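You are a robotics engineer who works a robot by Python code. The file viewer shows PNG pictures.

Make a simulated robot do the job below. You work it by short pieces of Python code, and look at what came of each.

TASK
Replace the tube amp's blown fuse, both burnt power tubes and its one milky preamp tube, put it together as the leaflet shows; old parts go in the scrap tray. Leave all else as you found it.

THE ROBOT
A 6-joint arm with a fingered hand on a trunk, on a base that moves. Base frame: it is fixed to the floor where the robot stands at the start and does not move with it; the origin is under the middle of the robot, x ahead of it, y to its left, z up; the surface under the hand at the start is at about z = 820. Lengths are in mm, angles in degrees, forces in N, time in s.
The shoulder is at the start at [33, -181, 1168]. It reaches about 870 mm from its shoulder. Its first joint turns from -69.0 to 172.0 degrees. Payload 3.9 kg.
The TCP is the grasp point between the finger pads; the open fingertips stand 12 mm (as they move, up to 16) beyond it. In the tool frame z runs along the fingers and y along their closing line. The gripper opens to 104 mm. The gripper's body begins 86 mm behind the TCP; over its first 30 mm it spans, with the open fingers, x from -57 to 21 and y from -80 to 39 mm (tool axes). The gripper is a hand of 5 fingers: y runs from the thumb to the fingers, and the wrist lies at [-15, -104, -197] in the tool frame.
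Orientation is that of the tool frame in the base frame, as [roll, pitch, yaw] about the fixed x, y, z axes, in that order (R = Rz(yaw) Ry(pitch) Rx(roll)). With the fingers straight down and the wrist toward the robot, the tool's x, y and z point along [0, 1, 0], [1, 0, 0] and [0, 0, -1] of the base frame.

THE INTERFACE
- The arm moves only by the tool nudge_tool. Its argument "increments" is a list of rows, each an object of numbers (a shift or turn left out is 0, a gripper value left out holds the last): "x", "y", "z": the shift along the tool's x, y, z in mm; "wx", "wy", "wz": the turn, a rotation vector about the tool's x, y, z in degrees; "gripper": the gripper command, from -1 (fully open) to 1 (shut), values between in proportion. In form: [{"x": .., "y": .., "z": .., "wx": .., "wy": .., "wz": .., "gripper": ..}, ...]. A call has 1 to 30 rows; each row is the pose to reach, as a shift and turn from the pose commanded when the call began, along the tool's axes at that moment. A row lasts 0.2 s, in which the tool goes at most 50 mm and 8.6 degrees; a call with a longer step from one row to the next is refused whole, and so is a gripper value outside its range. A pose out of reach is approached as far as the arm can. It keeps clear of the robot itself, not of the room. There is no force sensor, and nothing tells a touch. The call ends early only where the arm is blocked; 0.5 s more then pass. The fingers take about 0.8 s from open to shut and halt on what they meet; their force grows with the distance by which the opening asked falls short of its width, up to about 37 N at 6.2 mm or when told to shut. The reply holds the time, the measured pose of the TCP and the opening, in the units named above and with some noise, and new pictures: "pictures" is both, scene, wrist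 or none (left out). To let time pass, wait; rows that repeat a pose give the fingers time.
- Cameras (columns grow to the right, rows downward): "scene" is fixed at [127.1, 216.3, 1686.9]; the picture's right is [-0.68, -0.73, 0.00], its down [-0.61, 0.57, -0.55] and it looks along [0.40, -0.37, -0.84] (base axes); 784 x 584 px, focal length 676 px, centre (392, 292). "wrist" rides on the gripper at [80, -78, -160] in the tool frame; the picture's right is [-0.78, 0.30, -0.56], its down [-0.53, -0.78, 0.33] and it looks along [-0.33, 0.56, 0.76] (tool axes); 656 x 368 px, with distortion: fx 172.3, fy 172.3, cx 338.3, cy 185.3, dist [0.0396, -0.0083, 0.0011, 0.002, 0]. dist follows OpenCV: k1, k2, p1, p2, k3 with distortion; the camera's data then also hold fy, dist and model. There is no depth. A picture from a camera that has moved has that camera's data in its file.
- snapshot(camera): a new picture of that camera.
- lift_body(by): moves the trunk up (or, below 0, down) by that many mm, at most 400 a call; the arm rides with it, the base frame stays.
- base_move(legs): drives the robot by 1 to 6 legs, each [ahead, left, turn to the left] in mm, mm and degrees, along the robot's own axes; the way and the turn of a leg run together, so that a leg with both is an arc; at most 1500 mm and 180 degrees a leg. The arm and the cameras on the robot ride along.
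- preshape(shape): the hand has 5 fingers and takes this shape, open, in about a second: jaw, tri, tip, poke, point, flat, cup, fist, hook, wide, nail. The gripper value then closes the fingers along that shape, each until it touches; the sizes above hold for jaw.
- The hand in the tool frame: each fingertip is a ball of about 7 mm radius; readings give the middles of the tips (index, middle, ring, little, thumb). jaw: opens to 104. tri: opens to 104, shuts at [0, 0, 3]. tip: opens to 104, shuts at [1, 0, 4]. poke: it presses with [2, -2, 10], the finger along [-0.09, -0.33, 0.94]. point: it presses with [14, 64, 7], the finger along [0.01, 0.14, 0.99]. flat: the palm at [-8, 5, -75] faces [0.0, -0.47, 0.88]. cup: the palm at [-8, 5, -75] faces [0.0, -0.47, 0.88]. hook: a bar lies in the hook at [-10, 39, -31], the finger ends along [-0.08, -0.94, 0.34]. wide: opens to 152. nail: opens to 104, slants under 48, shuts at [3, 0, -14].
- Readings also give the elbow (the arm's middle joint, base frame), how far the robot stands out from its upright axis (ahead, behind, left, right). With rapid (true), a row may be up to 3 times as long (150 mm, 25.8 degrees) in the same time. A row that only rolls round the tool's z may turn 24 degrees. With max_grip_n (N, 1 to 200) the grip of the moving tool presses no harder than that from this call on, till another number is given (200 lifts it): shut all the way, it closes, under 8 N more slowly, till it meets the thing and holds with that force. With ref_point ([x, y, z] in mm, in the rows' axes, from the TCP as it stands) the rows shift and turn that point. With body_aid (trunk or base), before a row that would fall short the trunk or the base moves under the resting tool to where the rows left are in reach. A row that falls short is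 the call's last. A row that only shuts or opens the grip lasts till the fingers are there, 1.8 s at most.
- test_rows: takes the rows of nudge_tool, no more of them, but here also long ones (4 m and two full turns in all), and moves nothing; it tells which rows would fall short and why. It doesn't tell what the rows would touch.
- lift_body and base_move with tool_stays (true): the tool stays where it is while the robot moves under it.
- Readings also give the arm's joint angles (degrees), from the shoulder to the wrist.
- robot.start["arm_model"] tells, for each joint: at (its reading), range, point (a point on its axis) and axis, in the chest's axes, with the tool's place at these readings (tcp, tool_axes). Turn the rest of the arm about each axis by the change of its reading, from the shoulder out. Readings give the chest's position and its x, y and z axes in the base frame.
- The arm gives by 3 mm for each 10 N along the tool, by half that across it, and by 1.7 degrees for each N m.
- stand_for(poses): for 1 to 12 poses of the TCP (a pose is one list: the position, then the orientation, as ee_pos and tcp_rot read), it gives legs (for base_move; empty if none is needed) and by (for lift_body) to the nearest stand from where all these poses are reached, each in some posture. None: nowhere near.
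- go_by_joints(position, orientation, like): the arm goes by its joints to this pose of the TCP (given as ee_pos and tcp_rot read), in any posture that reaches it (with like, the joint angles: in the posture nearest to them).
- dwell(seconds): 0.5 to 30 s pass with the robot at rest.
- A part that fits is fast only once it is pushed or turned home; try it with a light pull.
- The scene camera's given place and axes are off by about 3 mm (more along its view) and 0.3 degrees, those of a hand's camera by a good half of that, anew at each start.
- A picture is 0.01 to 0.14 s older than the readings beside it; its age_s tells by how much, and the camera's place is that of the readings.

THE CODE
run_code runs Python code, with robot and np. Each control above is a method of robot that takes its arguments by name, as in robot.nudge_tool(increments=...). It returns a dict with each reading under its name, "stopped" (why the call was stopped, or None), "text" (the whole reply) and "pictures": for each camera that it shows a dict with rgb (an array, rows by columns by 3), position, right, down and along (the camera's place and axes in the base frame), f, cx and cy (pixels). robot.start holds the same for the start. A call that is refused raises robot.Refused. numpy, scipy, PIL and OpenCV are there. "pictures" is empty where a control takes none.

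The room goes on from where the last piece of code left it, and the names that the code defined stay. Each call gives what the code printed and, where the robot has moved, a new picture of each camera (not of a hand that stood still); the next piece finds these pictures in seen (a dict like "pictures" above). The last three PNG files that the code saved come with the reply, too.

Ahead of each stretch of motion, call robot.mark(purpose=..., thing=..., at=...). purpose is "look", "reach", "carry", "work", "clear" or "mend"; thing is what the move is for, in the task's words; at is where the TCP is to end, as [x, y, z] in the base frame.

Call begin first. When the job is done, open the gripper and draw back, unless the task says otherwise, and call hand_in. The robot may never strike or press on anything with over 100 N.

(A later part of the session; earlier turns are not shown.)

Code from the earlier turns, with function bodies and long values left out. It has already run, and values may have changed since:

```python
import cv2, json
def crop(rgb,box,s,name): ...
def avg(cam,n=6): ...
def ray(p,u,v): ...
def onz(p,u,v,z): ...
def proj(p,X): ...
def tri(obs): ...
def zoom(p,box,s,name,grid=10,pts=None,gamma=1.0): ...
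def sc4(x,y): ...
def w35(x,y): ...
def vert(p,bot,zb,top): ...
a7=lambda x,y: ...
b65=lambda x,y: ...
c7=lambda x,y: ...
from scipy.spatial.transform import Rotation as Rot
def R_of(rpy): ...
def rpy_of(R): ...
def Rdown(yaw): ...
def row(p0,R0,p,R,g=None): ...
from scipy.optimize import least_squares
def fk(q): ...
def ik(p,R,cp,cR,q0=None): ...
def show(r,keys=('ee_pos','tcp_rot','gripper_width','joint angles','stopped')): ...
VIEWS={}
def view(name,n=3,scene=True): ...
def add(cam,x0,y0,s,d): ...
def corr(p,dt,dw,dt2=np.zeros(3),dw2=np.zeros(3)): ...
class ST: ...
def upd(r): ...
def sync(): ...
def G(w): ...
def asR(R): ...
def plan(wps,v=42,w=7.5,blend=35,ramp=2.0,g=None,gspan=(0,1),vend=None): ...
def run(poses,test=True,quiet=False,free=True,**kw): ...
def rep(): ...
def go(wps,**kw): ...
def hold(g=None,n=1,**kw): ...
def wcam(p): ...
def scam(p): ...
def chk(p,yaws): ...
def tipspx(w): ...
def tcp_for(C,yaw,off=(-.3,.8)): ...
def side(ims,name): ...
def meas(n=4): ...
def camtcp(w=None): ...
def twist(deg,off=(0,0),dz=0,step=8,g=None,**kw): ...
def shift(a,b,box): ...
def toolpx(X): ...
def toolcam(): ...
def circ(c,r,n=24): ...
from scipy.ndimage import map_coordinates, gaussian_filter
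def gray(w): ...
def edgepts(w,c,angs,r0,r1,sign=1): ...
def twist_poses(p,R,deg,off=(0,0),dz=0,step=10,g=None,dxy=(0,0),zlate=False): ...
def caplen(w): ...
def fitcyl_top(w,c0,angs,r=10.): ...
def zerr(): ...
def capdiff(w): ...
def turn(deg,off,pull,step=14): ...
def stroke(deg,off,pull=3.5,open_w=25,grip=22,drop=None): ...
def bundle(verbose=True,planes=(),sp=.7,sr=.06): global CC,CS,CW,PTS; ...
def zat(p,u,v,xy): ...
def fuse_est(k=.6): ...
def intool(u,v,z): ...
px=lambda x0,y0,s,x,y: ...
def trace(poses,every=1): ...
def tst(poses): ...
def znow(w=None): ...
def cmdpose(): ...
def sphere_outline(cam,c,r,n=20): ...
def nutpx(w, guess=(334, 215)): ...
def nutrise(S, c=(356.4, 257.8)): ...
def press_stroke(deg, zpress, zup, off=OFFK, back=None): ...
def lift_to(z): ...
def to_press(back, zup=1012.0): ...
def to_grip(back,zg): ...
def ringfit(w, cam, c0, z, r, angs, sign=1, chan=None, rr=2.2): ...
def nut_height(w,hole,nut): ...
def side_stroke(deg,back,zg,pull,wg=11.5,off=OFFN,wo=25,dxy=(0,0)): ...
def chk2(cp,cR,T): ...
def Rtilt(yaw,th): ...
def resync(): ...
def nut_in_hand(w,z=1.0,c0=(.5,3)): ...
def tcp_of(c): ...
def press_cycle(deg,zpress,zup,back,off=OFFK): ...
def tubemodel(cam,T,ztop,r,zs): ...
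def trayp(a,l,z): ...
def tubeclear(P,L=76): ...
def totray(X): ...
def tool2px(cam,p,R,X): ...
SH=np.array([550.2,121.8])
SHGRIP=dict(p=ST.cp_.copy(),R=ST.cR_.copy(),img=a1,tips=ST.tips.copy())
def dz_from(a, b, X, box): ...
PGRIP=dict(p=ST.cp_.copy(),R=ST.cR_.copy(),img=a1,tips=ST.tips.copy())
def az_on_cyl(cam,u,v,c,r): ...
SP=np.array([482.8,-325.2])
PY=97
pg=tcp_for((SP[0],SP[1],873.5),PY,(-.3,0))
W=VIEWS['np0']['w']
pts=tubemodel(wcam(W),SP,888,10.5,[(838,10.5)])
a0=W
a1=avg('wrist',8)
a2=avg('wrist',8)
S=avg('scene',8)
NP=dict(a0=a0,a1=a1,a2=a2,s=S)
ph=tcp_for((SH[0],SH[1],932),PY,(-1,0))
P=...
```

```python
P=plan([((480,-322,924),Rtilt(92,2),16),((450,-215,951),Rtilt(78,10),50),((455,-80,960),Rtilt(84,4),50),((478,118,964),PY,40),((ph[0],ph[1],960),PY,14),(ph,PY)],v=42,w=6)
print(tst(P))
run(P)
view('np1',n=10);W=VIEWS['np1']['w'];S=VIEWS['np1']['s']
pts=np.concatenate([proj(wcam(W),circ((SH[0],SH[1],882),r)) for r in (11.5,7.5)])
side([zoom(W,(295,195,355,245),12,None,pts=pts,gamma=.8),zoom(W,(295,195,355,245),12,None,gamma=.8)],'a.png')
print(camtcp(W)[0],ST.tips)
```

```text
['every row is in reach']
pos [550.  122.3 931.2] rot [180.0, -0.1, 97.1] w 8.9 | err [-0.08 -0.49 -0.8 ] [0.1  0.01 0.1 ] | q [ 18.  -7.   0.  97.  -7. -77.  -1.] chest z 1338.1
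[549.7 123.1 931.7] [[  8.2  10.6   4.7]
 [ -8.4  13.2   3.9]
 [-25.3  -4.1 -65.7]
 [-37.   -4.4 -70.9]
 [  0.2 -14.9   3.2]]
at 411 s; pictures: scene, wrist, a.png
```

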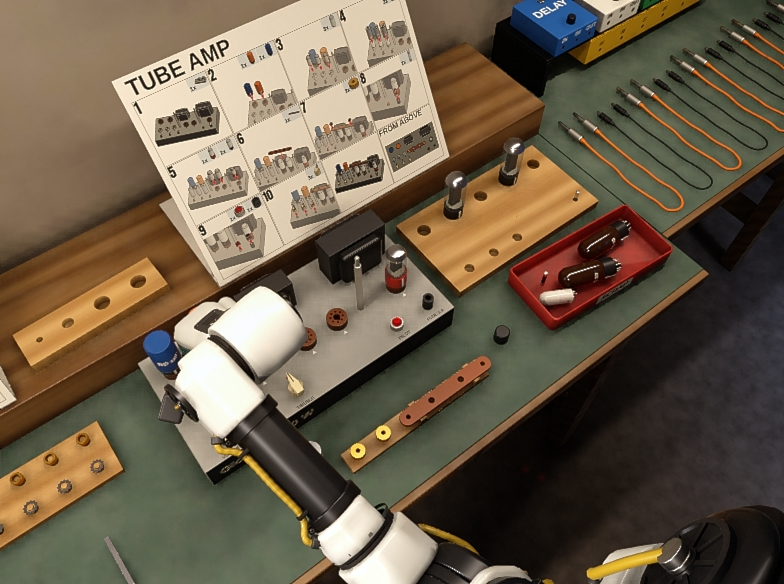

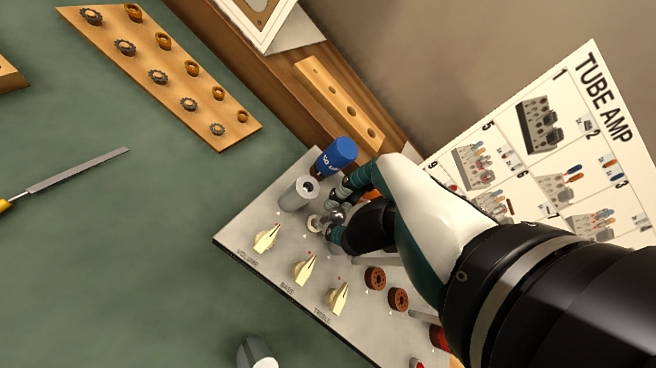

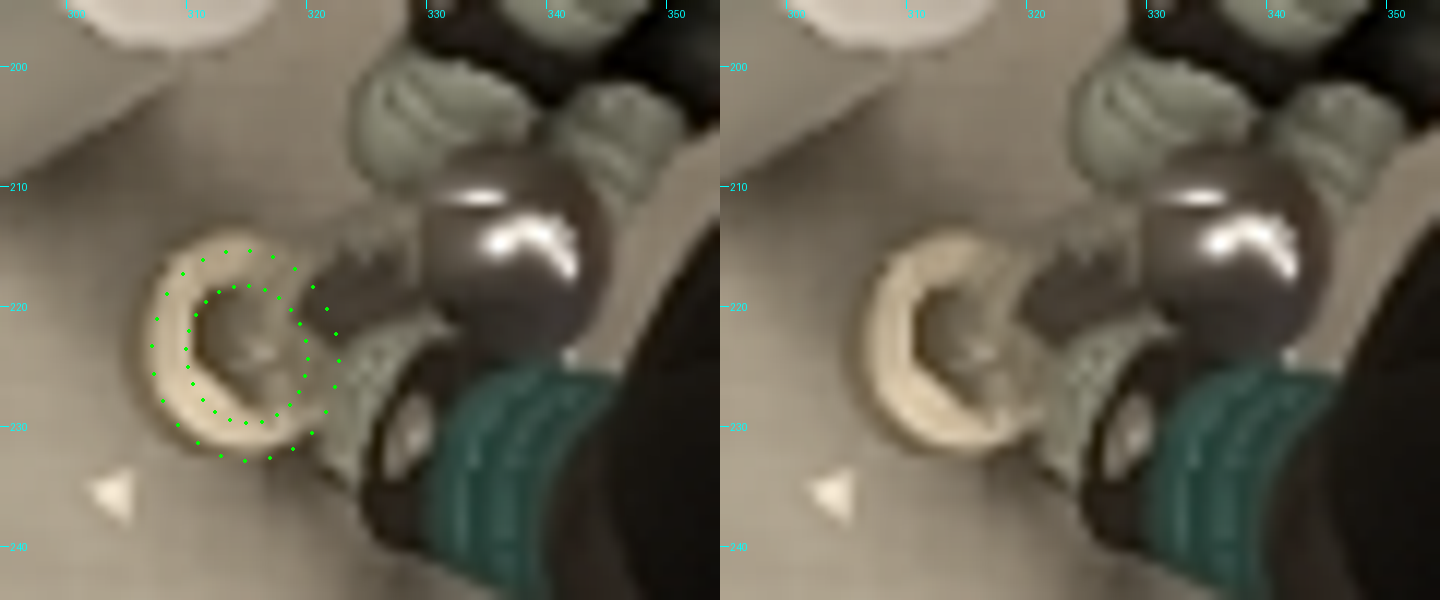

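```python
TC=toolcam()
zs=49.5
c,r1,r2=ringfit(W,TC,intool(314.7,223.2,zs)[:2],zs,11.6,np.arange(-60,130,6),rr=2.0);print('ring',c,r1,r2)
# board holes in a2/a0
def holefit(w,uv,z,r=7,angs=np.arange(0,360,10)):
    return ringfit(w,TC,intool(*uv,z)[:2],z,r,angs,rr=2.0)
z0=873.3-838;z2=890.7-838
h1_0=holefit(NP['a0'],(290.5,194.8),z0,7.3);h1_2=holefit(NP['a2'],(285.5,200),z2,7.3);h2_2=holefit(NP['a2'],(313.8,224.1),z2,7.3,np.arange(-50,110,8))
print(h1_0,h1_2,h2_2)
ax0=h1_0[0]+h2_2[0]-h1_2[0];print('axis in a0',ax0)
pts=np.concatenate([proj(TC,circ((*ax0,z),r)) for z,r in [(z0,10.5),(z0-7,8.5),(-5,10.2)]])
ims=[zoom(a,(305,200,350,235),14,None,gamma=.8,pts=pts) for a in (NP['a0'],NP['a2'],W)]
side(ims[:2],'a.png');side([ims[2],zoom(W,(305,200,350,235),14,None,gamma=.8,pts=proj(TC,circ((*c,zs),11.6)))],'b.png')
for a,b in [(NP['a0'],NP['a2']),(NP['a0'],W),(NP['a2'],W)]: print(shift(a,b,(331,209,344,222)),shift(a,b,(316,215,325,223)))
```

```text
ring [-0.3  1.6] 0.1532804703205679 0.020324506490728922
(array([48.1, 11.5]), np.float64(0.29380136053916184), np.float64(0.29380136053916184)) (array([48. , 10.8]), np.float64(0.5477625692180745), np.float64(0.5477625692180745)) (array([-0.3,  0.4]), np.float64(0.07589474425264564), np.float64(0.011907054677811502))
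axis in a0 [-0.2  1.1]
[0.44999998807907104, 0.4000000059604645] [0.800000011920929, 0.8600000143051147]
[0.5, 1.0399999618530273] [0.25, 0.5799999833106995]
[-0.15000000596046448, 0.550000011920929] [-0.1899999976158142, -0.6800000071525574]
at 411 s; pictures: a.png, b.png
```

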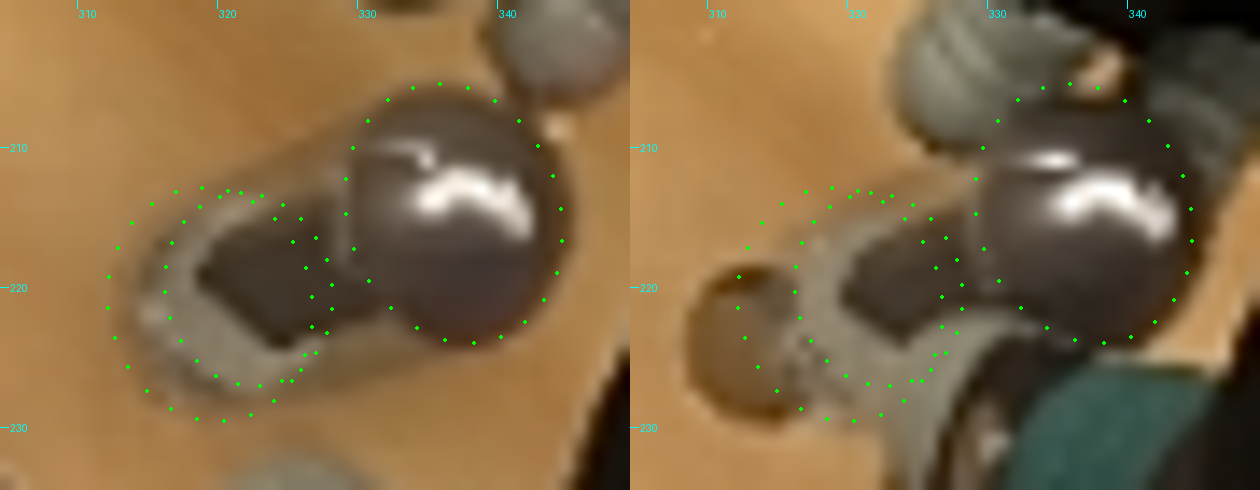

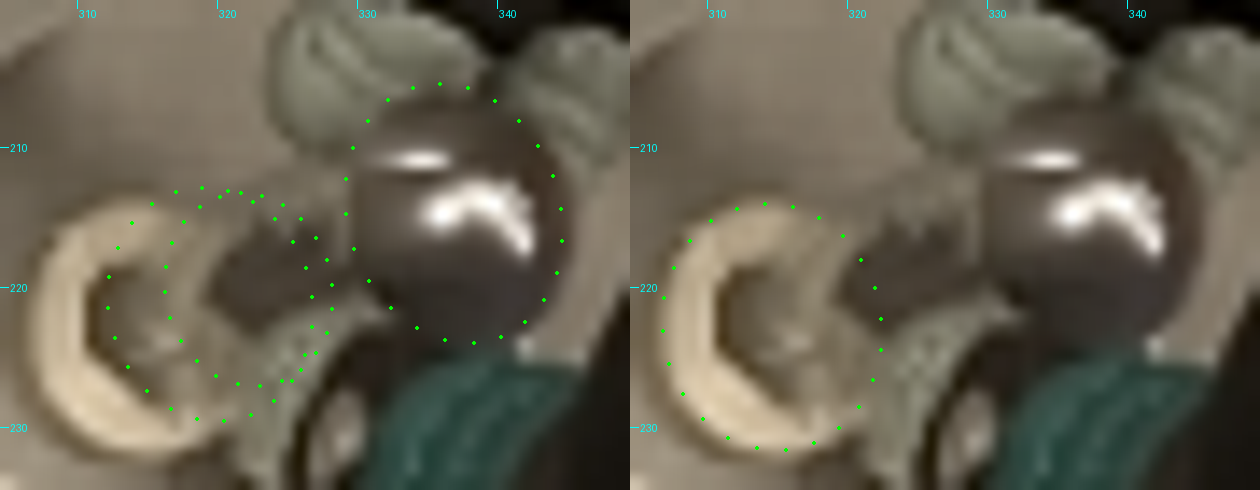

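```python
from matplotlib.path import Path as MPath
```

```text
Traceback (most recent call last):
  File "code136", line 1, in <module>
    from matplotlib.path import Path as MPath
ModuleNotFoundError: No module named 'matplotlib'
at 411 s; pictures: none, as the robot has not moved
```

```python
HANDPOLY=np.array([(312,205),(326,178),(345,160),(375,145),(410,145),(505,215),(570,215),(656,235),(656,368),(455,368),(430,310),(390,265),(350,278),(312,262)],np.int32)
HM=np.zeros((368,656),np.uint8);cv2.fillPoly(HM,[HANDPOLY],1);HM=cv2.dilate(HM,np.ones((15,15),np.uint8))
# anchors from the scene picture
Sx=avg('scene',4)
ANC=[np.r_[555,166.5,936.5],np.r_[546.3,76.9,936.5],np.r_[624,157,953],np.r_[618,97,953],np.r_[467.5,-164.6,895],np.r_[378.2,1.4,842.5],np.r_[382.1,42.8,842.5],np.r_[377,-229,840]]
for k in ['mO','mP2','mP3','mR','mT1','mT2','cFL','cFR','bFL','bFR','h1','h3','h5','s1','s3','stFL','stBL','tr1tf','tr1tl','tr2tf','tr2tl']: ANC.append(PTS[k].copy())
for uv,z in [((220,433),890),((258,408),890),((294,383),890),((397,322),884),((231,451),873.6),((268,426),873.6),((305,401),873.6),((404,337),873.6),((436,314),873.6),((204,421),873.6),((180,380),873.6),
             ((83,439),843),((51,458),843),((17,479),843),((97,466),841),((65,486),841),((30,508),841),((97,421),835),((123,470),835),((107,538),823),((397,258),955),((397,283),897)]:
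    ANC.append(onz(CC['S'],*uv,z))
# leaflet plane points
def leaf(u,v):
    o,d=ray(CC['S'],u,v);return o+d*((LP0-o)@LN)/(d@LN)
LP0=PTS['leafBR'].copy();ad=np.array([np.sin(np.radians(5.7)),np.cos(np.radians(5.7)),0])
LU=np.array([np.cos(np.radians(5.7))*np.sin(np.radians(20)),-np.sin(np.radians(5.7))*np.sin(np.radians(20)),np.cos(np.radians(20))]);LN=np.cross(ad,LU)
ANC=np.array(ANC)
def relmove(a,b,extra=None,half=9,verbose=False,rot=.06,skip=None):
    A=cv2.cvtColor(a['rgb'],cv2.COLOR_RGB2GRAY).astype(np.float32);B=cv2.cvtColor(b['rgb'],cv2.COLOR_RGB2GRAY).astype(np.float32)
    ca=wcam(a);cb=wcam(b);X=ANC if extra is None else np.r_[ANC,np.atleast_2d(extra)]
    al=np.array(ca['along']);rel=X-ca['position'];X=X[(rel@al)/np.linalg.norm(rel,axis=1)>.45]
    ua=proj(ca,X);ub=proj(cb,X);ob=[]
    for x,p,q in zip(X,ua,ub):
        u,v=int(round(p[0])),int(round(p[1]))
        if not(half+8<u<648-half and half+8<v<360-half) or HM[v-half:v+half+1,u-half:u+half+1].any(): continue
        if skip is not None and skip[0]<u<skip[2] and skip[1]<v<skip[3]: continue
        T=A[v-half:v+half+1,u-half:u+half+1]
        if T.std()<6: continue
        M=np.array([[1,0,u-half+q[0]-p[0]],[0,1,v-half+q[1]-p[1]]],np.float32)
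        try: cc,M=cv2.findTransformECC(T,B,M,cv2.MOTION_TRANSLATION,(3,40,1e-4),None,3)
        except cv2.error: continue
        if cc>.9: ob.append((x,p+np.array([M[0,2]-(u-half),M[1,2]-(v-half)])))
    Xo=np.array([o[0] for o in ob]);U=np.array([o[1] for o in ob]);p0,R0=camtcp(a)
    def f(s):
        Rm=Rot.from_rotvec(s[3:],degrees=True).as_matrix()
        Y=(Xo-p0-s[:3])@Rm+p0
        return np.r_[((proj(ca,Y)-U)/.1).ravel(),(s[3:]-RM0)/rot]
    pb,Rb=camtcp(b);RM0=Rot.from_matrix(Rb@R0.T).as_rotvec(degrees=True)
    s=least_squares(f,np.r_[pb-p0,RM0],loss='soft_l1')
    if verbose: print(len(ob),'pts rms',np.sqrt(np.mean(s.fun[:-3]**2))*.1)
    return np.round(s.x,2)
print(relmove(VIEWS['p0']['w'],PGRIP['img'],verbose=True,rot=.3))
print(relmove(VIEWS['sh0']['w'],SHGRIP['img'],verbose=True,rot=.3))
print(relmove(PGRIP['img'],W,verbose=True,rot=.3),camtcp(W)[0]-camtcp(PGRIP['img'])[0],ST.cp_-PGRIP['p'])
print(relmove(SHGRIP['img'],PGRIP['img'],verbose=True,rot=.3),PGRIP['p']-SHGRIP['p'])
```

```text
18 pts rms 0.1084340923771668
[-0.7  0.4  0.7  0.1  0.1 -0.4]
18 pts rms 0.09788235554709143
[ 0.  -0.3  0.9  0.   0.  -0. ]
18 pts rms 0.3071913868244278
[ 0.1  1.4 15.3  0.  -0.  -2.7] [-0.   1.5 14. ] [ 1.2  0.9 15. ]
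18 pts rms 0.134346081783737
[-0.7  0.1 -9.5 -0.1 -0.1 -0.2] [-0.3 -0.1 -9. ]
at 411 s; pictures: none, as the robot has not moved
```

```python
robot.mark(purpose='work',thing='new preamp tube',at=[551,123.7,917])
W1=W
d=ST.cR_@np.array([1.1,1.4,0]);pi=ST.cp_+d
go([((pi[0],pi[1],929),PY,2),((pi[0],pi[1],922),PY)],v=3)
b=avg('wrist',8);print(relmove(W1,b,verbose=True),d,ST.tips[[0,1,4]])
side([zoom(x,(300,200,350,240),13,None,gamma=.8) for x in (W1,b)],'a.png')
```

```text
pos [551.7 124.1 924.2] rot [180.0, -0.1, 97.0] w 8.7 | err [0.37 0.05 2.2 ] [0.1  0.01 0.  ] | q [ 18.  -7.   0.  95.  -7. -75.  -0.] chest z 1338.2
17 pts rms 0.13220405514142905
[ 1.7  1.4 -7.   0.  -0.  -0. ] [1.3 1.3 0. ] [[  8.2  10.6   4.7]
 [ -8.4  13.2   3.9]
 [  0.2 -14.9   3.2]]
at 412 s; pictures: scene, wrist, a.png
```

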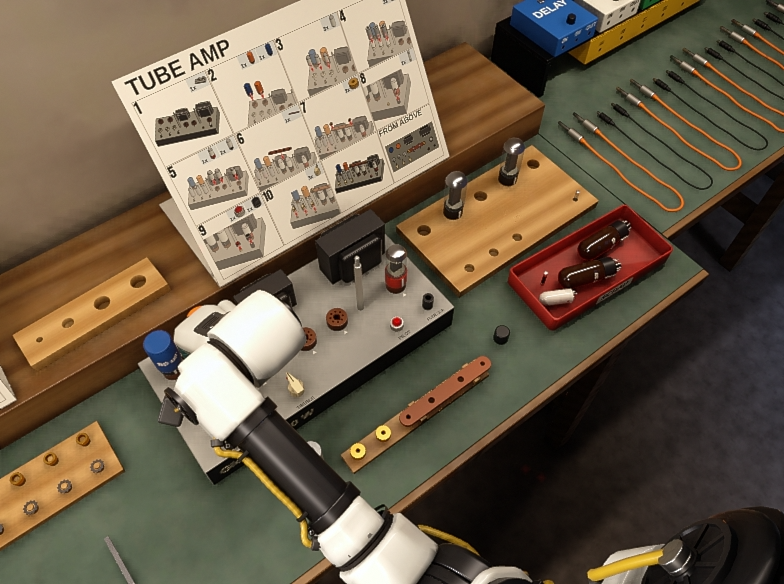

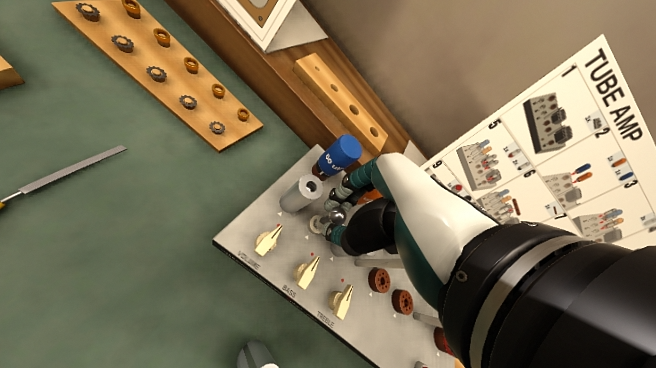

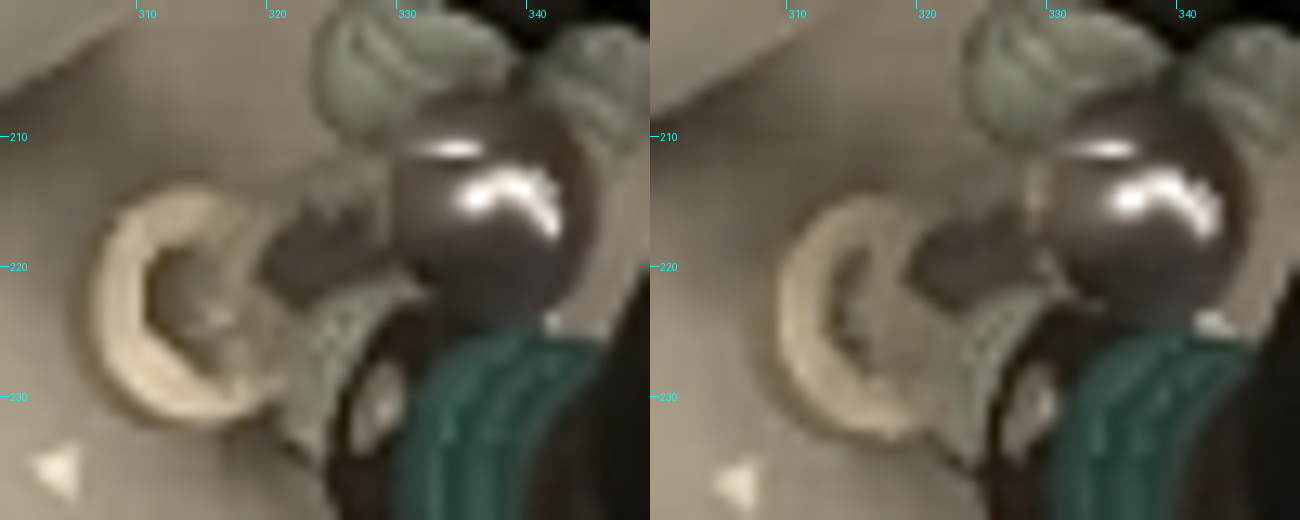

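```python
b=avg('wrist',24);NP['b1']=b
zs=42.5
c,r1,r2=ringfit(b,TC,intool(317.2,223.7,zs)[:2],zs,11.6,np.arange(-70,120,6),rr=2.0);print('ring',c,r1,r2)
# anode corners in the tool frame
for nm,uvs in [('a0',[(321.2,215.0),(318.2,219.1),(324.4,224.4)]),('now',[(321.3,216.3),(318.8,220.6),(322.6,223.1)])]:
    Pn=np.array([intool(*uv,28.3)[:2] for uv in uvs]);print(nm,Pn.round(1).tolist(),np.degrees(np.arctan2(*(Pn[1]-Pn[2])[::-1])),np.degrees(np.arctan2(*(Pn[0]-Pn[1])[::-1])))
def enh(w,box,s,lo=None,hi=None,pts=None):
    x0,y0,x1,y1=box;f=w['rgb'].astype(float);sub=f[y0:y1,x0:x1]
    lo=np.percentile(sub,2) if lo is None else lo;hi=np.percentile(sub,98) if hi is None else hi
    return zoom(np.clip((f-lo)/(hi-lo)*255,0,255).astype(np.uint8),box,s,None,grid=5,pts=pts)
side([enh(x,(308,208,334,236),22) for x in (NP['a0'],NP['a2'],b)],'a.png')
S=avg('scene',12)
zoom(S,(535,280,585,315),20,'b.png',gamma=.9)
```

```text
ring [-1.5 -0.4] 0.14557173465763196 0.06302078846330694
a0 [[3.8, 6.1], [5.5, -0.5], [-4.8, -2.5]] 10.681103645910854 103.96884535020446
now [[3.0, 4.7], [4.0, -1.8], [-1.9, -2.2]] 3.4239976237605463 98.36799480484495
at 412 s; pictures: a.png, b.png
```

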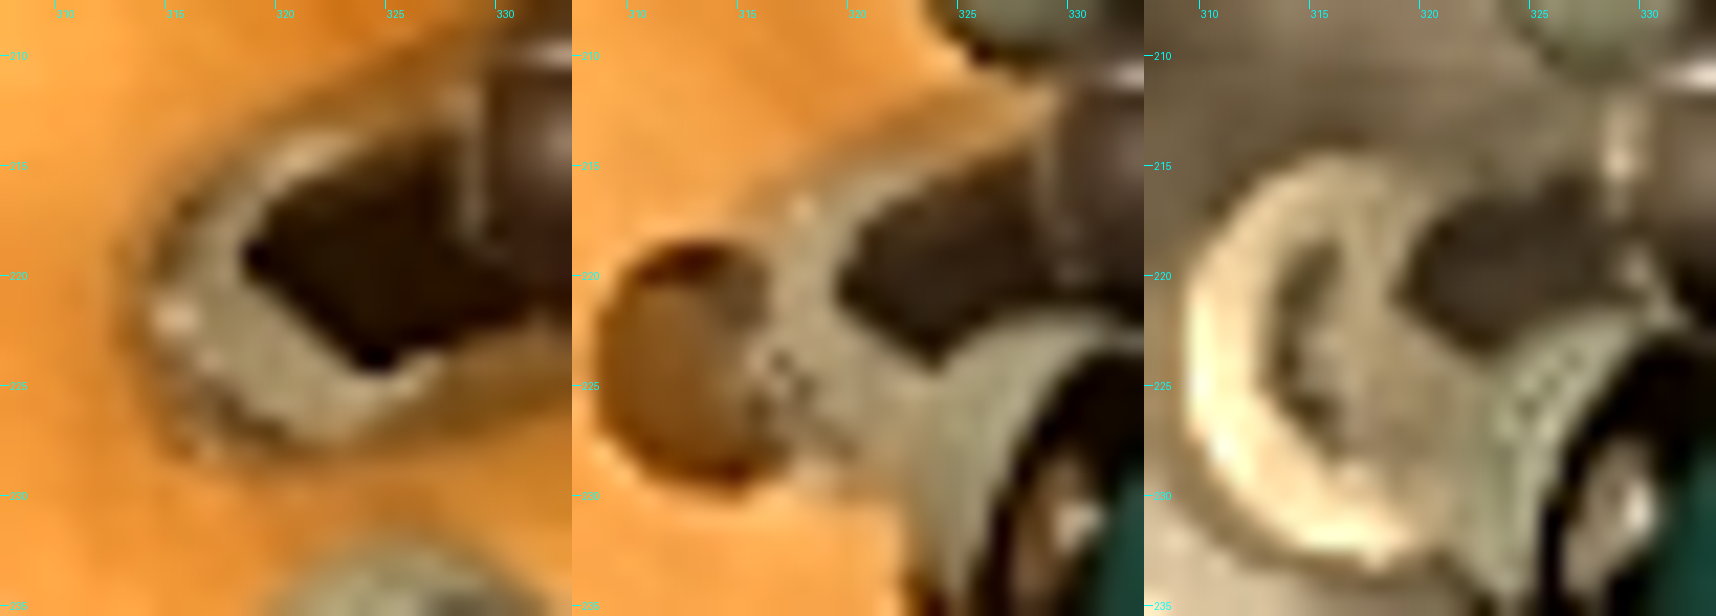

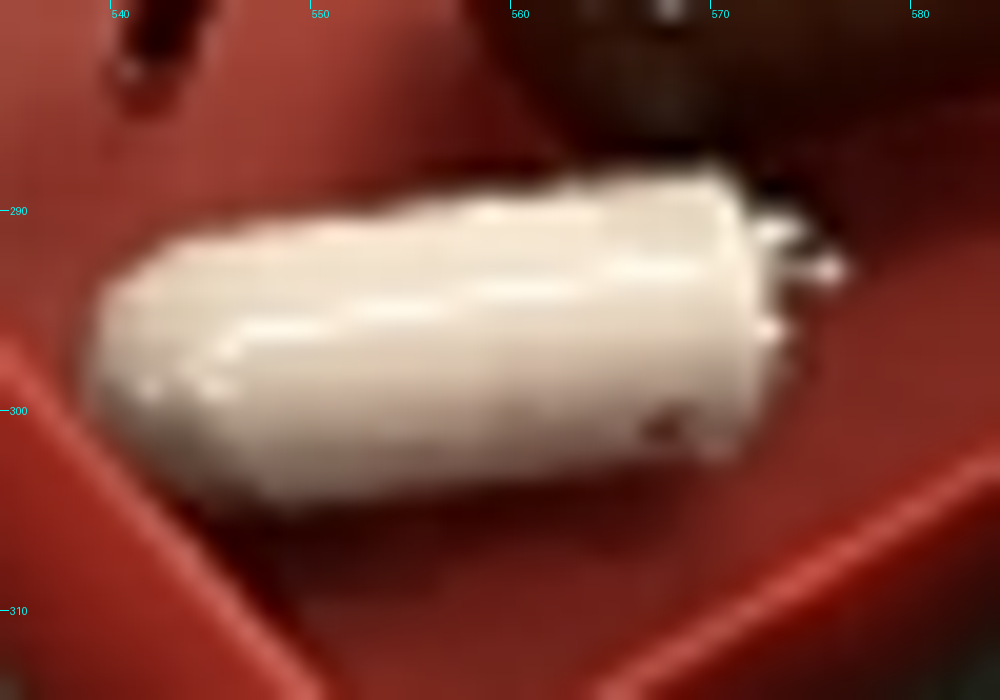

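```python
def about(p,R,deg,off,dt=(0,0),dz=0):
    # turn deg about tool +z around the tool point off, shift dt in the (old) tool xy, dz up
    Rn=R@Rot.from_euler('z',deg,degrees=True).as_matrix();o=np.array([off[0],off[1],0.])
    return p+R@o-Rn@o+R@np.array([dt[0],dt[1],0.])+np.array([0,0,dz]),Rn
p0,R0=ST.cp_.copy(),ST.cR_.copy();OT=(-1.5,.3)
P=[(*about(p0,R0,dg,OT,(0,dy),dz),None) for dg,dy,dz in [(1,-.3,2.0),(3.5,-.7,2.6),(6,-.7,2.2),(6.5,-.7,.8),(6.5,-.7,-.5)]]
print(tst(P))
run(P)
b2=avg('wrist',10);print(relmove(b,b2,verbose=True,rot=.3),ST.cp_-p0,ST.tips[[0,1,4]])
side([enh(x,(305,205,350,240),16) for x in (b,b2)],'a.png')
```

```text
['every row is in reach']
pos [550.5 123.3 925.3] rot [179.7, 0.0, 90.5] w 8.8 | err [-0.31 -0.71  3.8 ] [ 0.  -0.3  0. ] | q [ 17.  -9.   0.  94. -12. -74.   6.] chest z 1338.2
18 pts rms 0.4189995408937862
[-0.1 -0.3  1.  -0.2 -0.1 -6.5] [-0.5 -0.  -0.5] [[  8.2  10.6   4.7]
 [ -8.4  13.2   3.9]
 [  0.2 -14.9   3.2]]
at 413 s; pictures: scene, wrist, a.png
```

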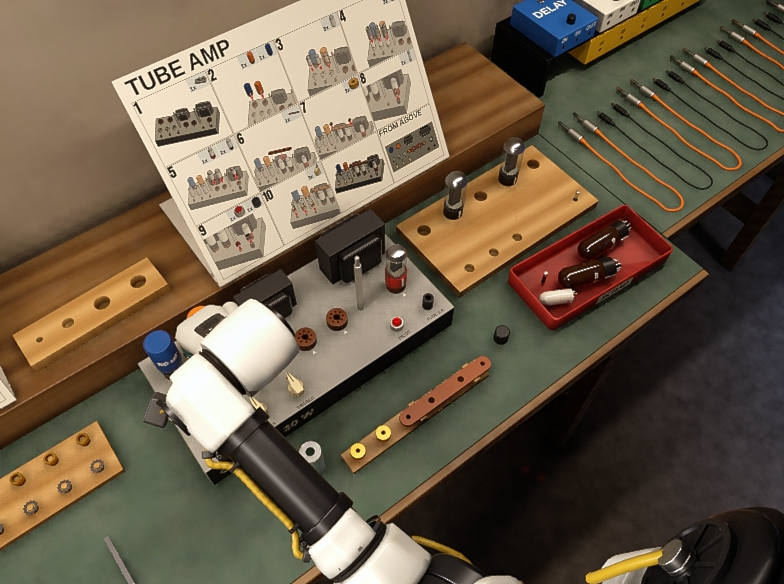

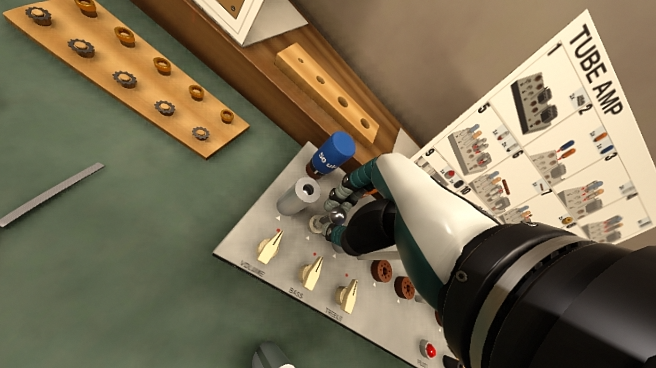

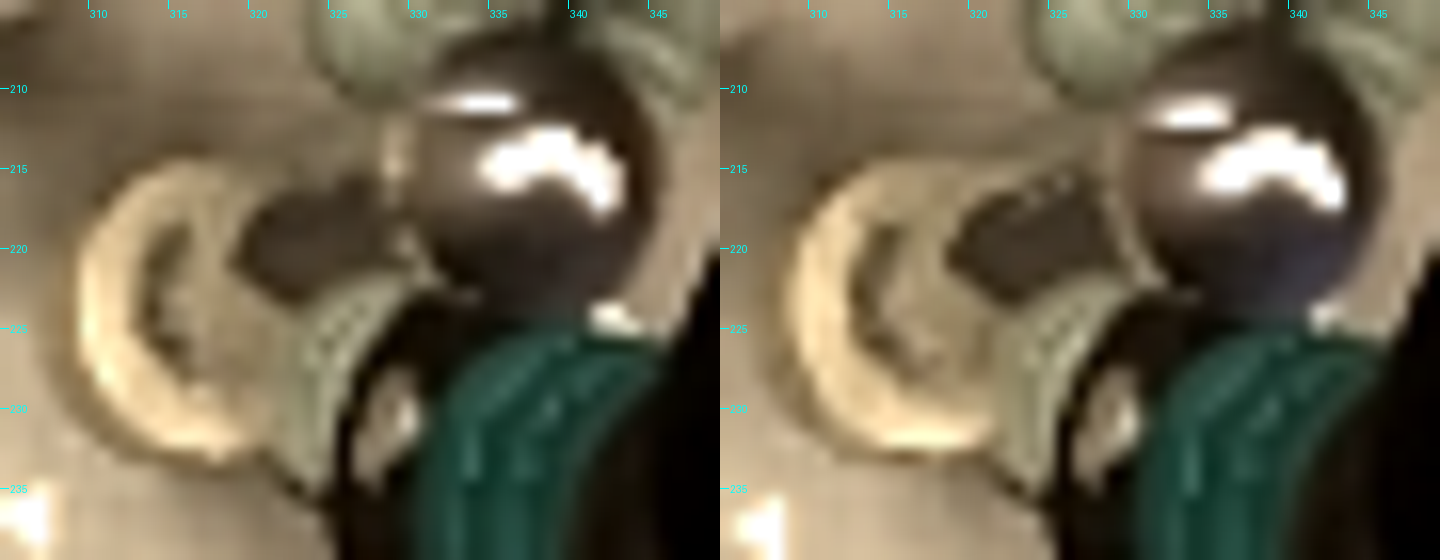

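```python
b2=avg('wrist',24);NP['b2']=b2
for nm,w,zs,uv in [('b1',b,42.5,(317.2,223.7)),('b2',b2,43.3,(316.7,223.7)),('old open',VIEWS['p0']['w'],34.8,(318.5,221)),('old grip',PGRIP['img'],35.4,(319,221))]:
    c,r1,r2=ringfit(w,TC,intool(*uv,zs)[:2],zs,11.6,np.arange(-80,40,5),rr=2.0,chan=(1,1,1),sign=-1);print(nm,'ring',c.round(2),round(r1,2),round(r2,2))
def spherefit(w,c0,z,r,angs,rr=1.8):
    # centre (x,y at tool z) of a ball from its outline
    f=w['rgb'].astype(float)**.7;c=np.array([c0[0],c0[1],z],float);o=np.array(TC['position'])
    for it in range(3):
        d=c-o;L=np.linalg.norm(d);d/=L;a=np.cross(d,[0,0,1.]);a/=np.linalg.norm(a);bb=np.cross(d,a);E=[];A=[]
        for t in np.radians(angs):
            e=np.cos(t)*a+np.sin(t)*bb;rs=np.arange(r-rr,r+rr,.05);P=proj(TC,c+rs[:,None]*e)
            v=np.stack([gaussian_filter(map_coordinates(f[...,k],[P[:,1],P[:,0]],order=3),5) for k in range(3)],1)
            E.append(rs[np.argmax(np.linalg.norm(np.gradient(v,axis=0),axis=1)[5:-5])+5]-r);A.append(e[:2])
        A=np.array(A);E=np.array(E);s=least_squares(lambda q:A@q-E,[0,0],loss='soft_l1',f_scale=.2);c[:2]+=s.x
    return c[:2].round(2),round(float(np.median(s.fun)),2)
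print('old open dome',spherefit(VIEWS['p0']['w'],(0,1),-4.5,10.5,np.arange(0,360,10)))
def dmodel(c,z,ang,r=7.2,fl=5.3):
    t=np.radians(np.arange(0,360,10));P=np.stack([r*np.cos(t),np.maximum(r*np.sin(t),-fl)],1);a=np.radians(ang)
    P=P@np.array([[np.cos(a),np.sin(a)],[-np.sin(a),np.cos(a)]])+c
    return proj(TC,np.c_[P,np.full(len(P),z)])
c1=ringfit(W1,TC,(-.3,1.6),49.5,11.6,np.arange(-80,40,5),rr=2.0,chan=(1,1,1),sign=-1)[0]
c2=ringfit(b2,TC,(-1.3,-.4),43.3,11.6,np.arange(-80,40,5),rr=2.0,chan=(1,1,1),sign=-1)[0]
side([enh(W1,(304,210,330,236),22,pts=dmodel(c1,49.5,12.8)),enh(b2,(306,210,332,236),22,pts=dmodel(c2,43.3,6.2)),enh(NP['a0'],(308,208,334,234),22,pts=proj(TC,circ((-.2,1.1,35.3),7.3)))],'a.png')
```

```text
b1 ring [-1.6 -0.6] 0.08 0.0
b2 ring [-1.4 -0.4] 0.12 0.0
old open ring [1.3 1.1] 0.12 -0.02
old grip ring [0.7 2. ] 0.12 0.05
old open dome (array([1.2, 0.9]), -0.18)
at 413 s; pictures: a.png
```

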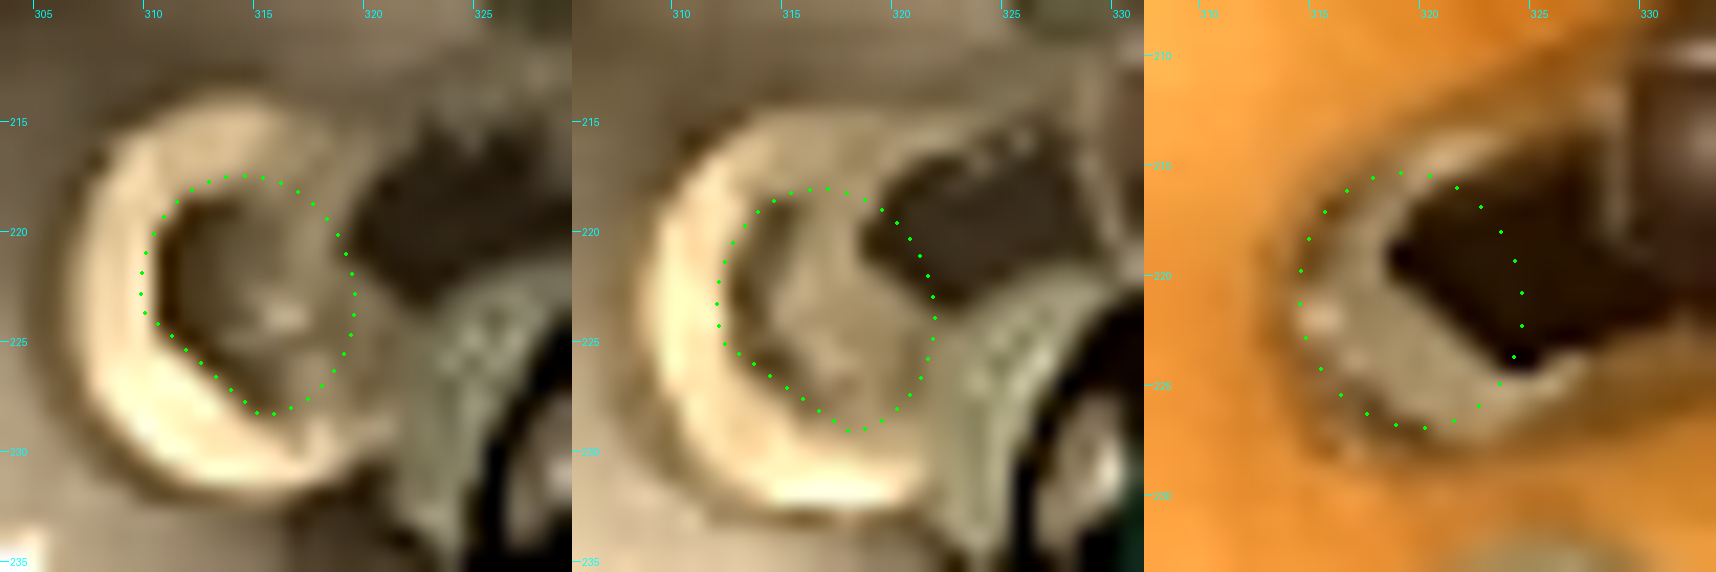

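```python
p0,R0=ST.cp_.copy(),ST.cR_.copy()
P=[(*about(p0,R0,0,OT,(.1,-.2),dz),None) for dz in (3,5.2,5.2)]
run(P)
b3=avg('wrist',10);m=relmove(b2,b3,verbose=True,rot=.3);print(m,R0.T@m[:3])
print(ringfit(b3,TC,(-1.3,0),43.3+m[2],11.6,np.arange(-80,40,5),rr=2.0,chan=(1,1,1),sign=-1))
side([enh(x,(305,205,350,240),16) for x in (b2,b3)],'a.png')
```

```text
pos [550.3 123.7 927.9] rot [179.7, 0.0, 90.6] w 8.7 | err [-0.31 -0.41  1.2 ] [ 0.  -0.3  0.1] | q [ 17.  -9.   0.  95. -12. -75.   6.] chest z 1337.2
15 pts rms 0.07642488570835837
[-0.2 -0.4  3.1 -0.1  0.1  0. ] [-0.4 -0.2 -3.1]
(array([-0.9, -0. ]), np.float64(0.1030320427964293), np.float64(-0.017053291679741456))
at 414 s; pictures: scene, wrist, a.png
```

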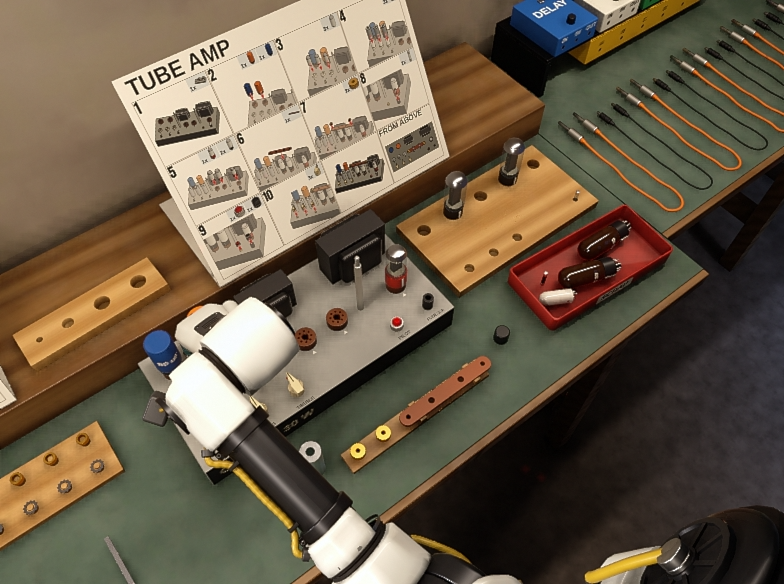

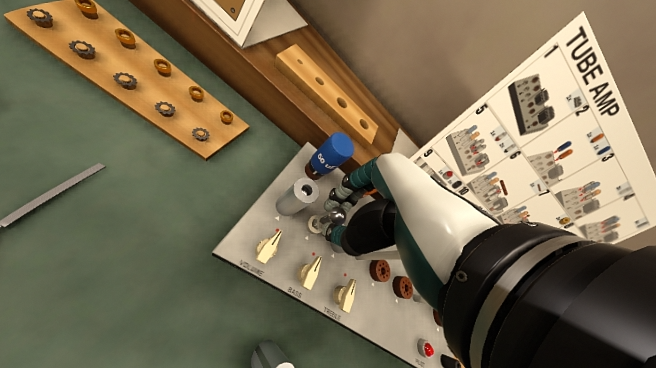

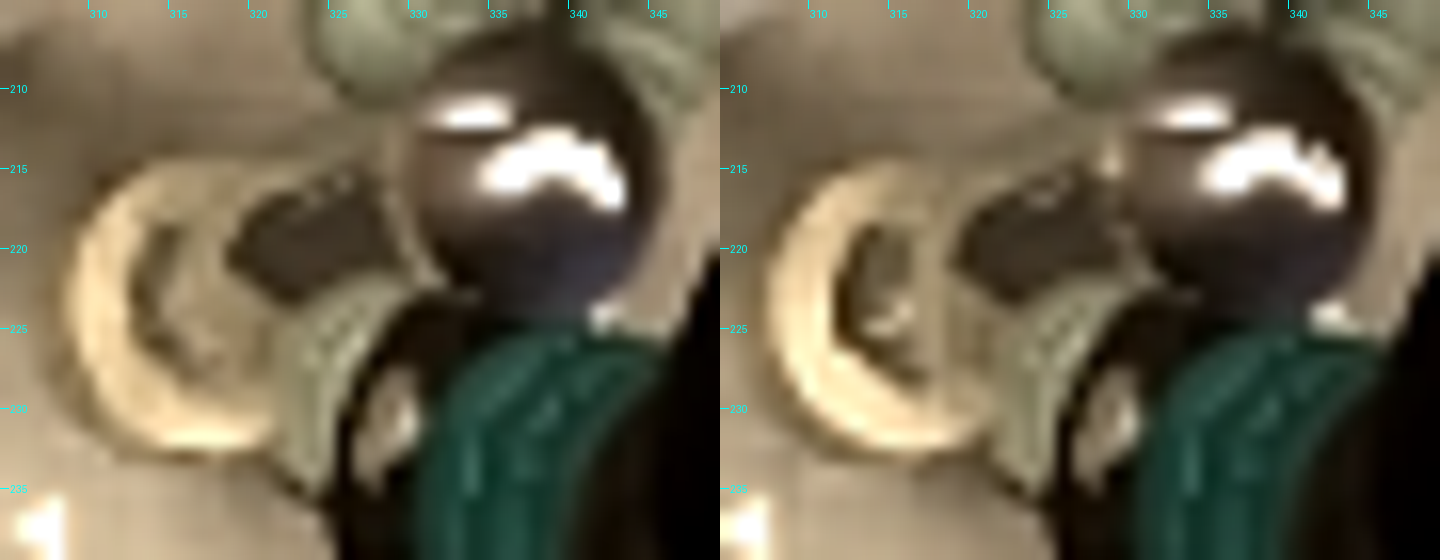

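```python
b3=avg('wrist',30);NP['b3']=b3
c3=ringfit(b3,TC,(-1.3,0),46.3,11.6,np.arange(-80,40,5),rr=2.0,chan=(1,1,1),sign=-1)[0];print(c3)
print(intool(313.9,224.7,42.7),intool(316.3,223.6,36))
def pins(c,ang,z0=35.5,z1=42.7,r=5.95):
    o=[]
    for k in range(1,10):
        a=np.radians(-90+ang+36*k)
        for z in (z0,z1): o.append([c[0]+r*np.cos(a),c[1]+r*np.sin(a),z])
    return proj(TC,o)
side([enh(b3,(307,212,329,234),26),enh(b3,(307,212,329,234),26,pts=np.r_[pins((-1.6,.3),6),dmodel(c3,46.3,6.2,6.8,5.2)]),enh(W1,(307,212,329,234),26,pts=pins((-1.6,.3),6))],'a.png')
```

```text
[-0.9 -0. ]
[ 2.4 -4.  42.7] [ 2.6 -3.7 36. ]
at 414 s; pictures: a.png
```

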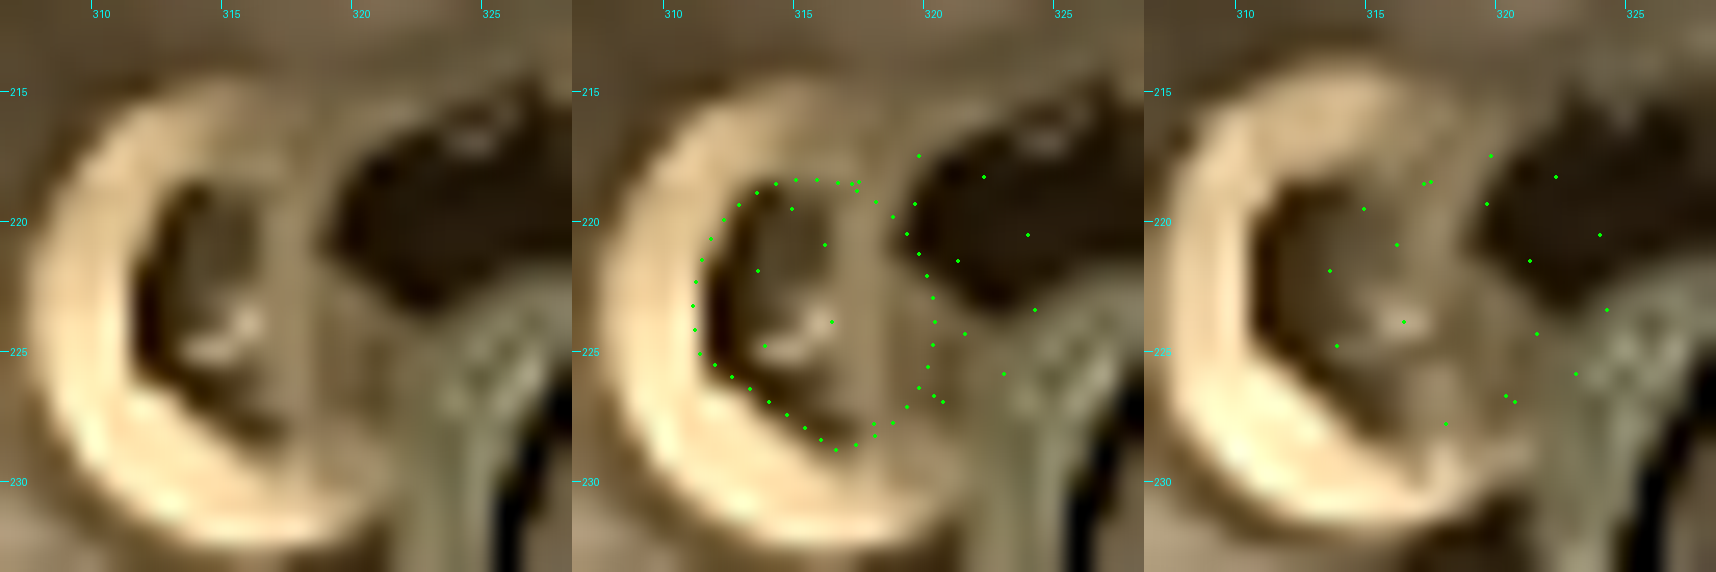

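```python
p0,R0=ST.cp_.copy(),ST.cR_.copy()
P=[(*about(p0,R0,dg,OT,(.45,-.5),dz),None) for dg,dz in [(0,-.5),(0,-1.8),(0,-3),(-3,-3.8),(1.5,-4.4),(0,-5)]]
print(tst(P))
run(P)
b4=avg('wrist',10);m=relmove(b3,b4,verbose=True,rot=.3);print(m,R0.T@m[:3])
print(ringfit(b4,TC,(-1.3,0),46.3+m[2],11.6,np.arange(-80,40,5),rr=2.0,chan=(1,1,1),sign=-1))
side([enh(x,(305,205,350,240),16) for x in (b3,b4)],'a.png')
```

```text
['every row is in reach']
pos [549.8 124.2 924.3] rot [179.9, 0.1, 90.3] w 8.7 | err [-0.3  -0.36  2.6 ] [-0.1 -0.1 -0.2] | q [ 17.  -9.   0.  94. -13. -74.   6.] chest z 1337.2
15 pts rms 0.107356978920292
[-0.3  1.  -2.8 -0.2  0.2 -0.4] [ 1.  -0.3  2.8]
(array([-1.9,  0.2]), np.float64(0.10068490761812221), np.float64(-0.005884607227174321))
at 416 s; pictures: scene, wrist, a.png
```

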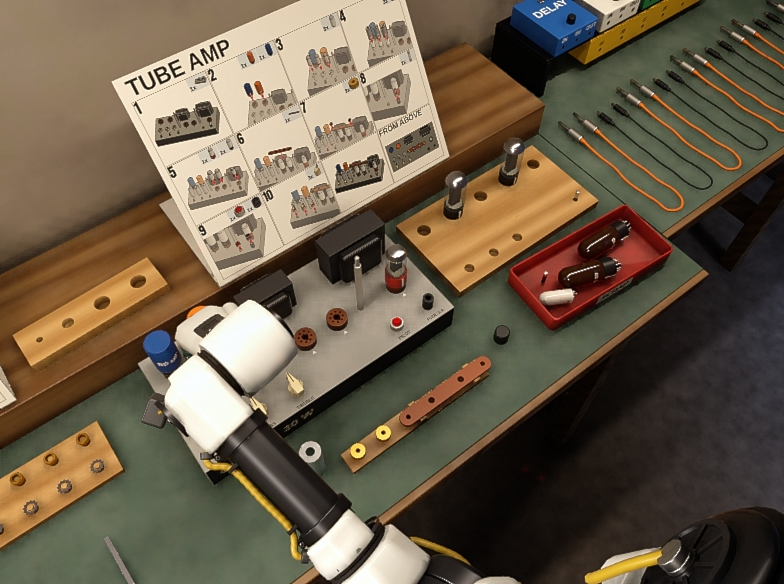

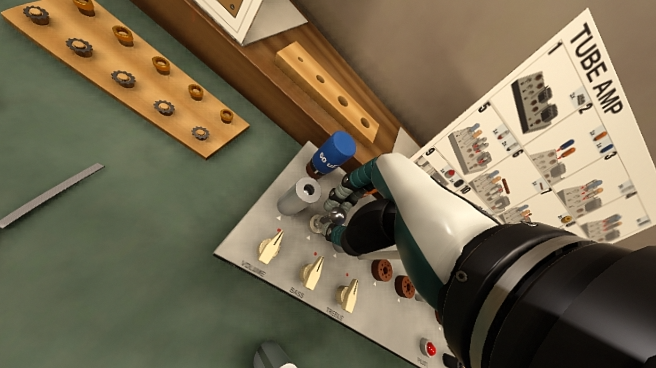

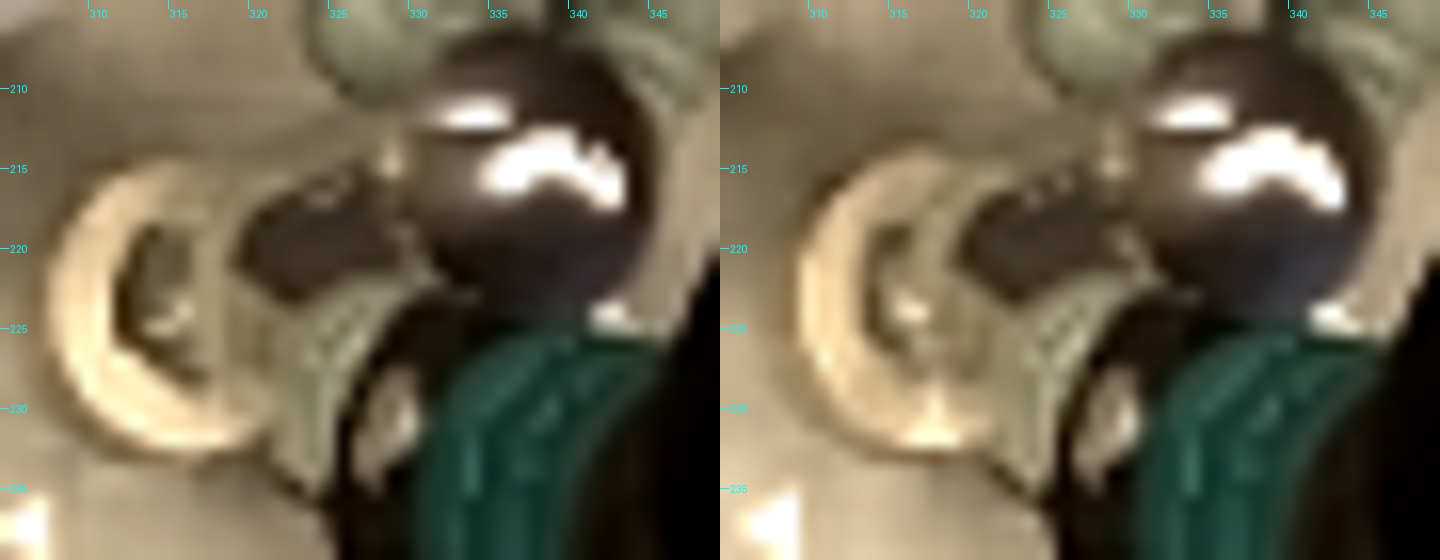

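```python
p0,R0=ST.cp_.copy(),ST.cR_.copy();prev=b4;tot=0
for dg in (-3.5,-7,-10.5):
    run([(*about(p0,R0,x,OT,(-.2,0),0),None) for x in (dg+1.7,dg)],quiet=True)
    bb=avg('wrist',6);m=relmove(prev,bb,rot=.3);tot+=m[2]
    rc=ringfit(bb,TC,(-1.6,0),43.5+tot,11.6,np.arange(-80,40,5),rr=2.0,chan=(1,1,1),sign=-1)[0]
    print(dg,m,round(tot,2),ST.p,rc);prev=bb
    if tot<-1.4: break
side([enh(x,(305,205,350,240),16) for x in (b4,bb)],'a.png')
```

```text
-3.5 [ 0.   0.  -0.3  0.  -0.1  3.6] -0.3 [549.8 124.2 923.9] [-1.8  0.4]
-7 [-0.1 -0.3 -0.3  0.1 -0.1  3.3] -0.58 [549.9 124.  923. ] [-1.7  0.3]
-10.5 [-0.2 -0.4 -0.4  0.1  0.   3.3] -0.94 [549.8 123.7 923.1] [-1.4  0.6]
at 418 s; pictures: scene, wrist, a.png
```

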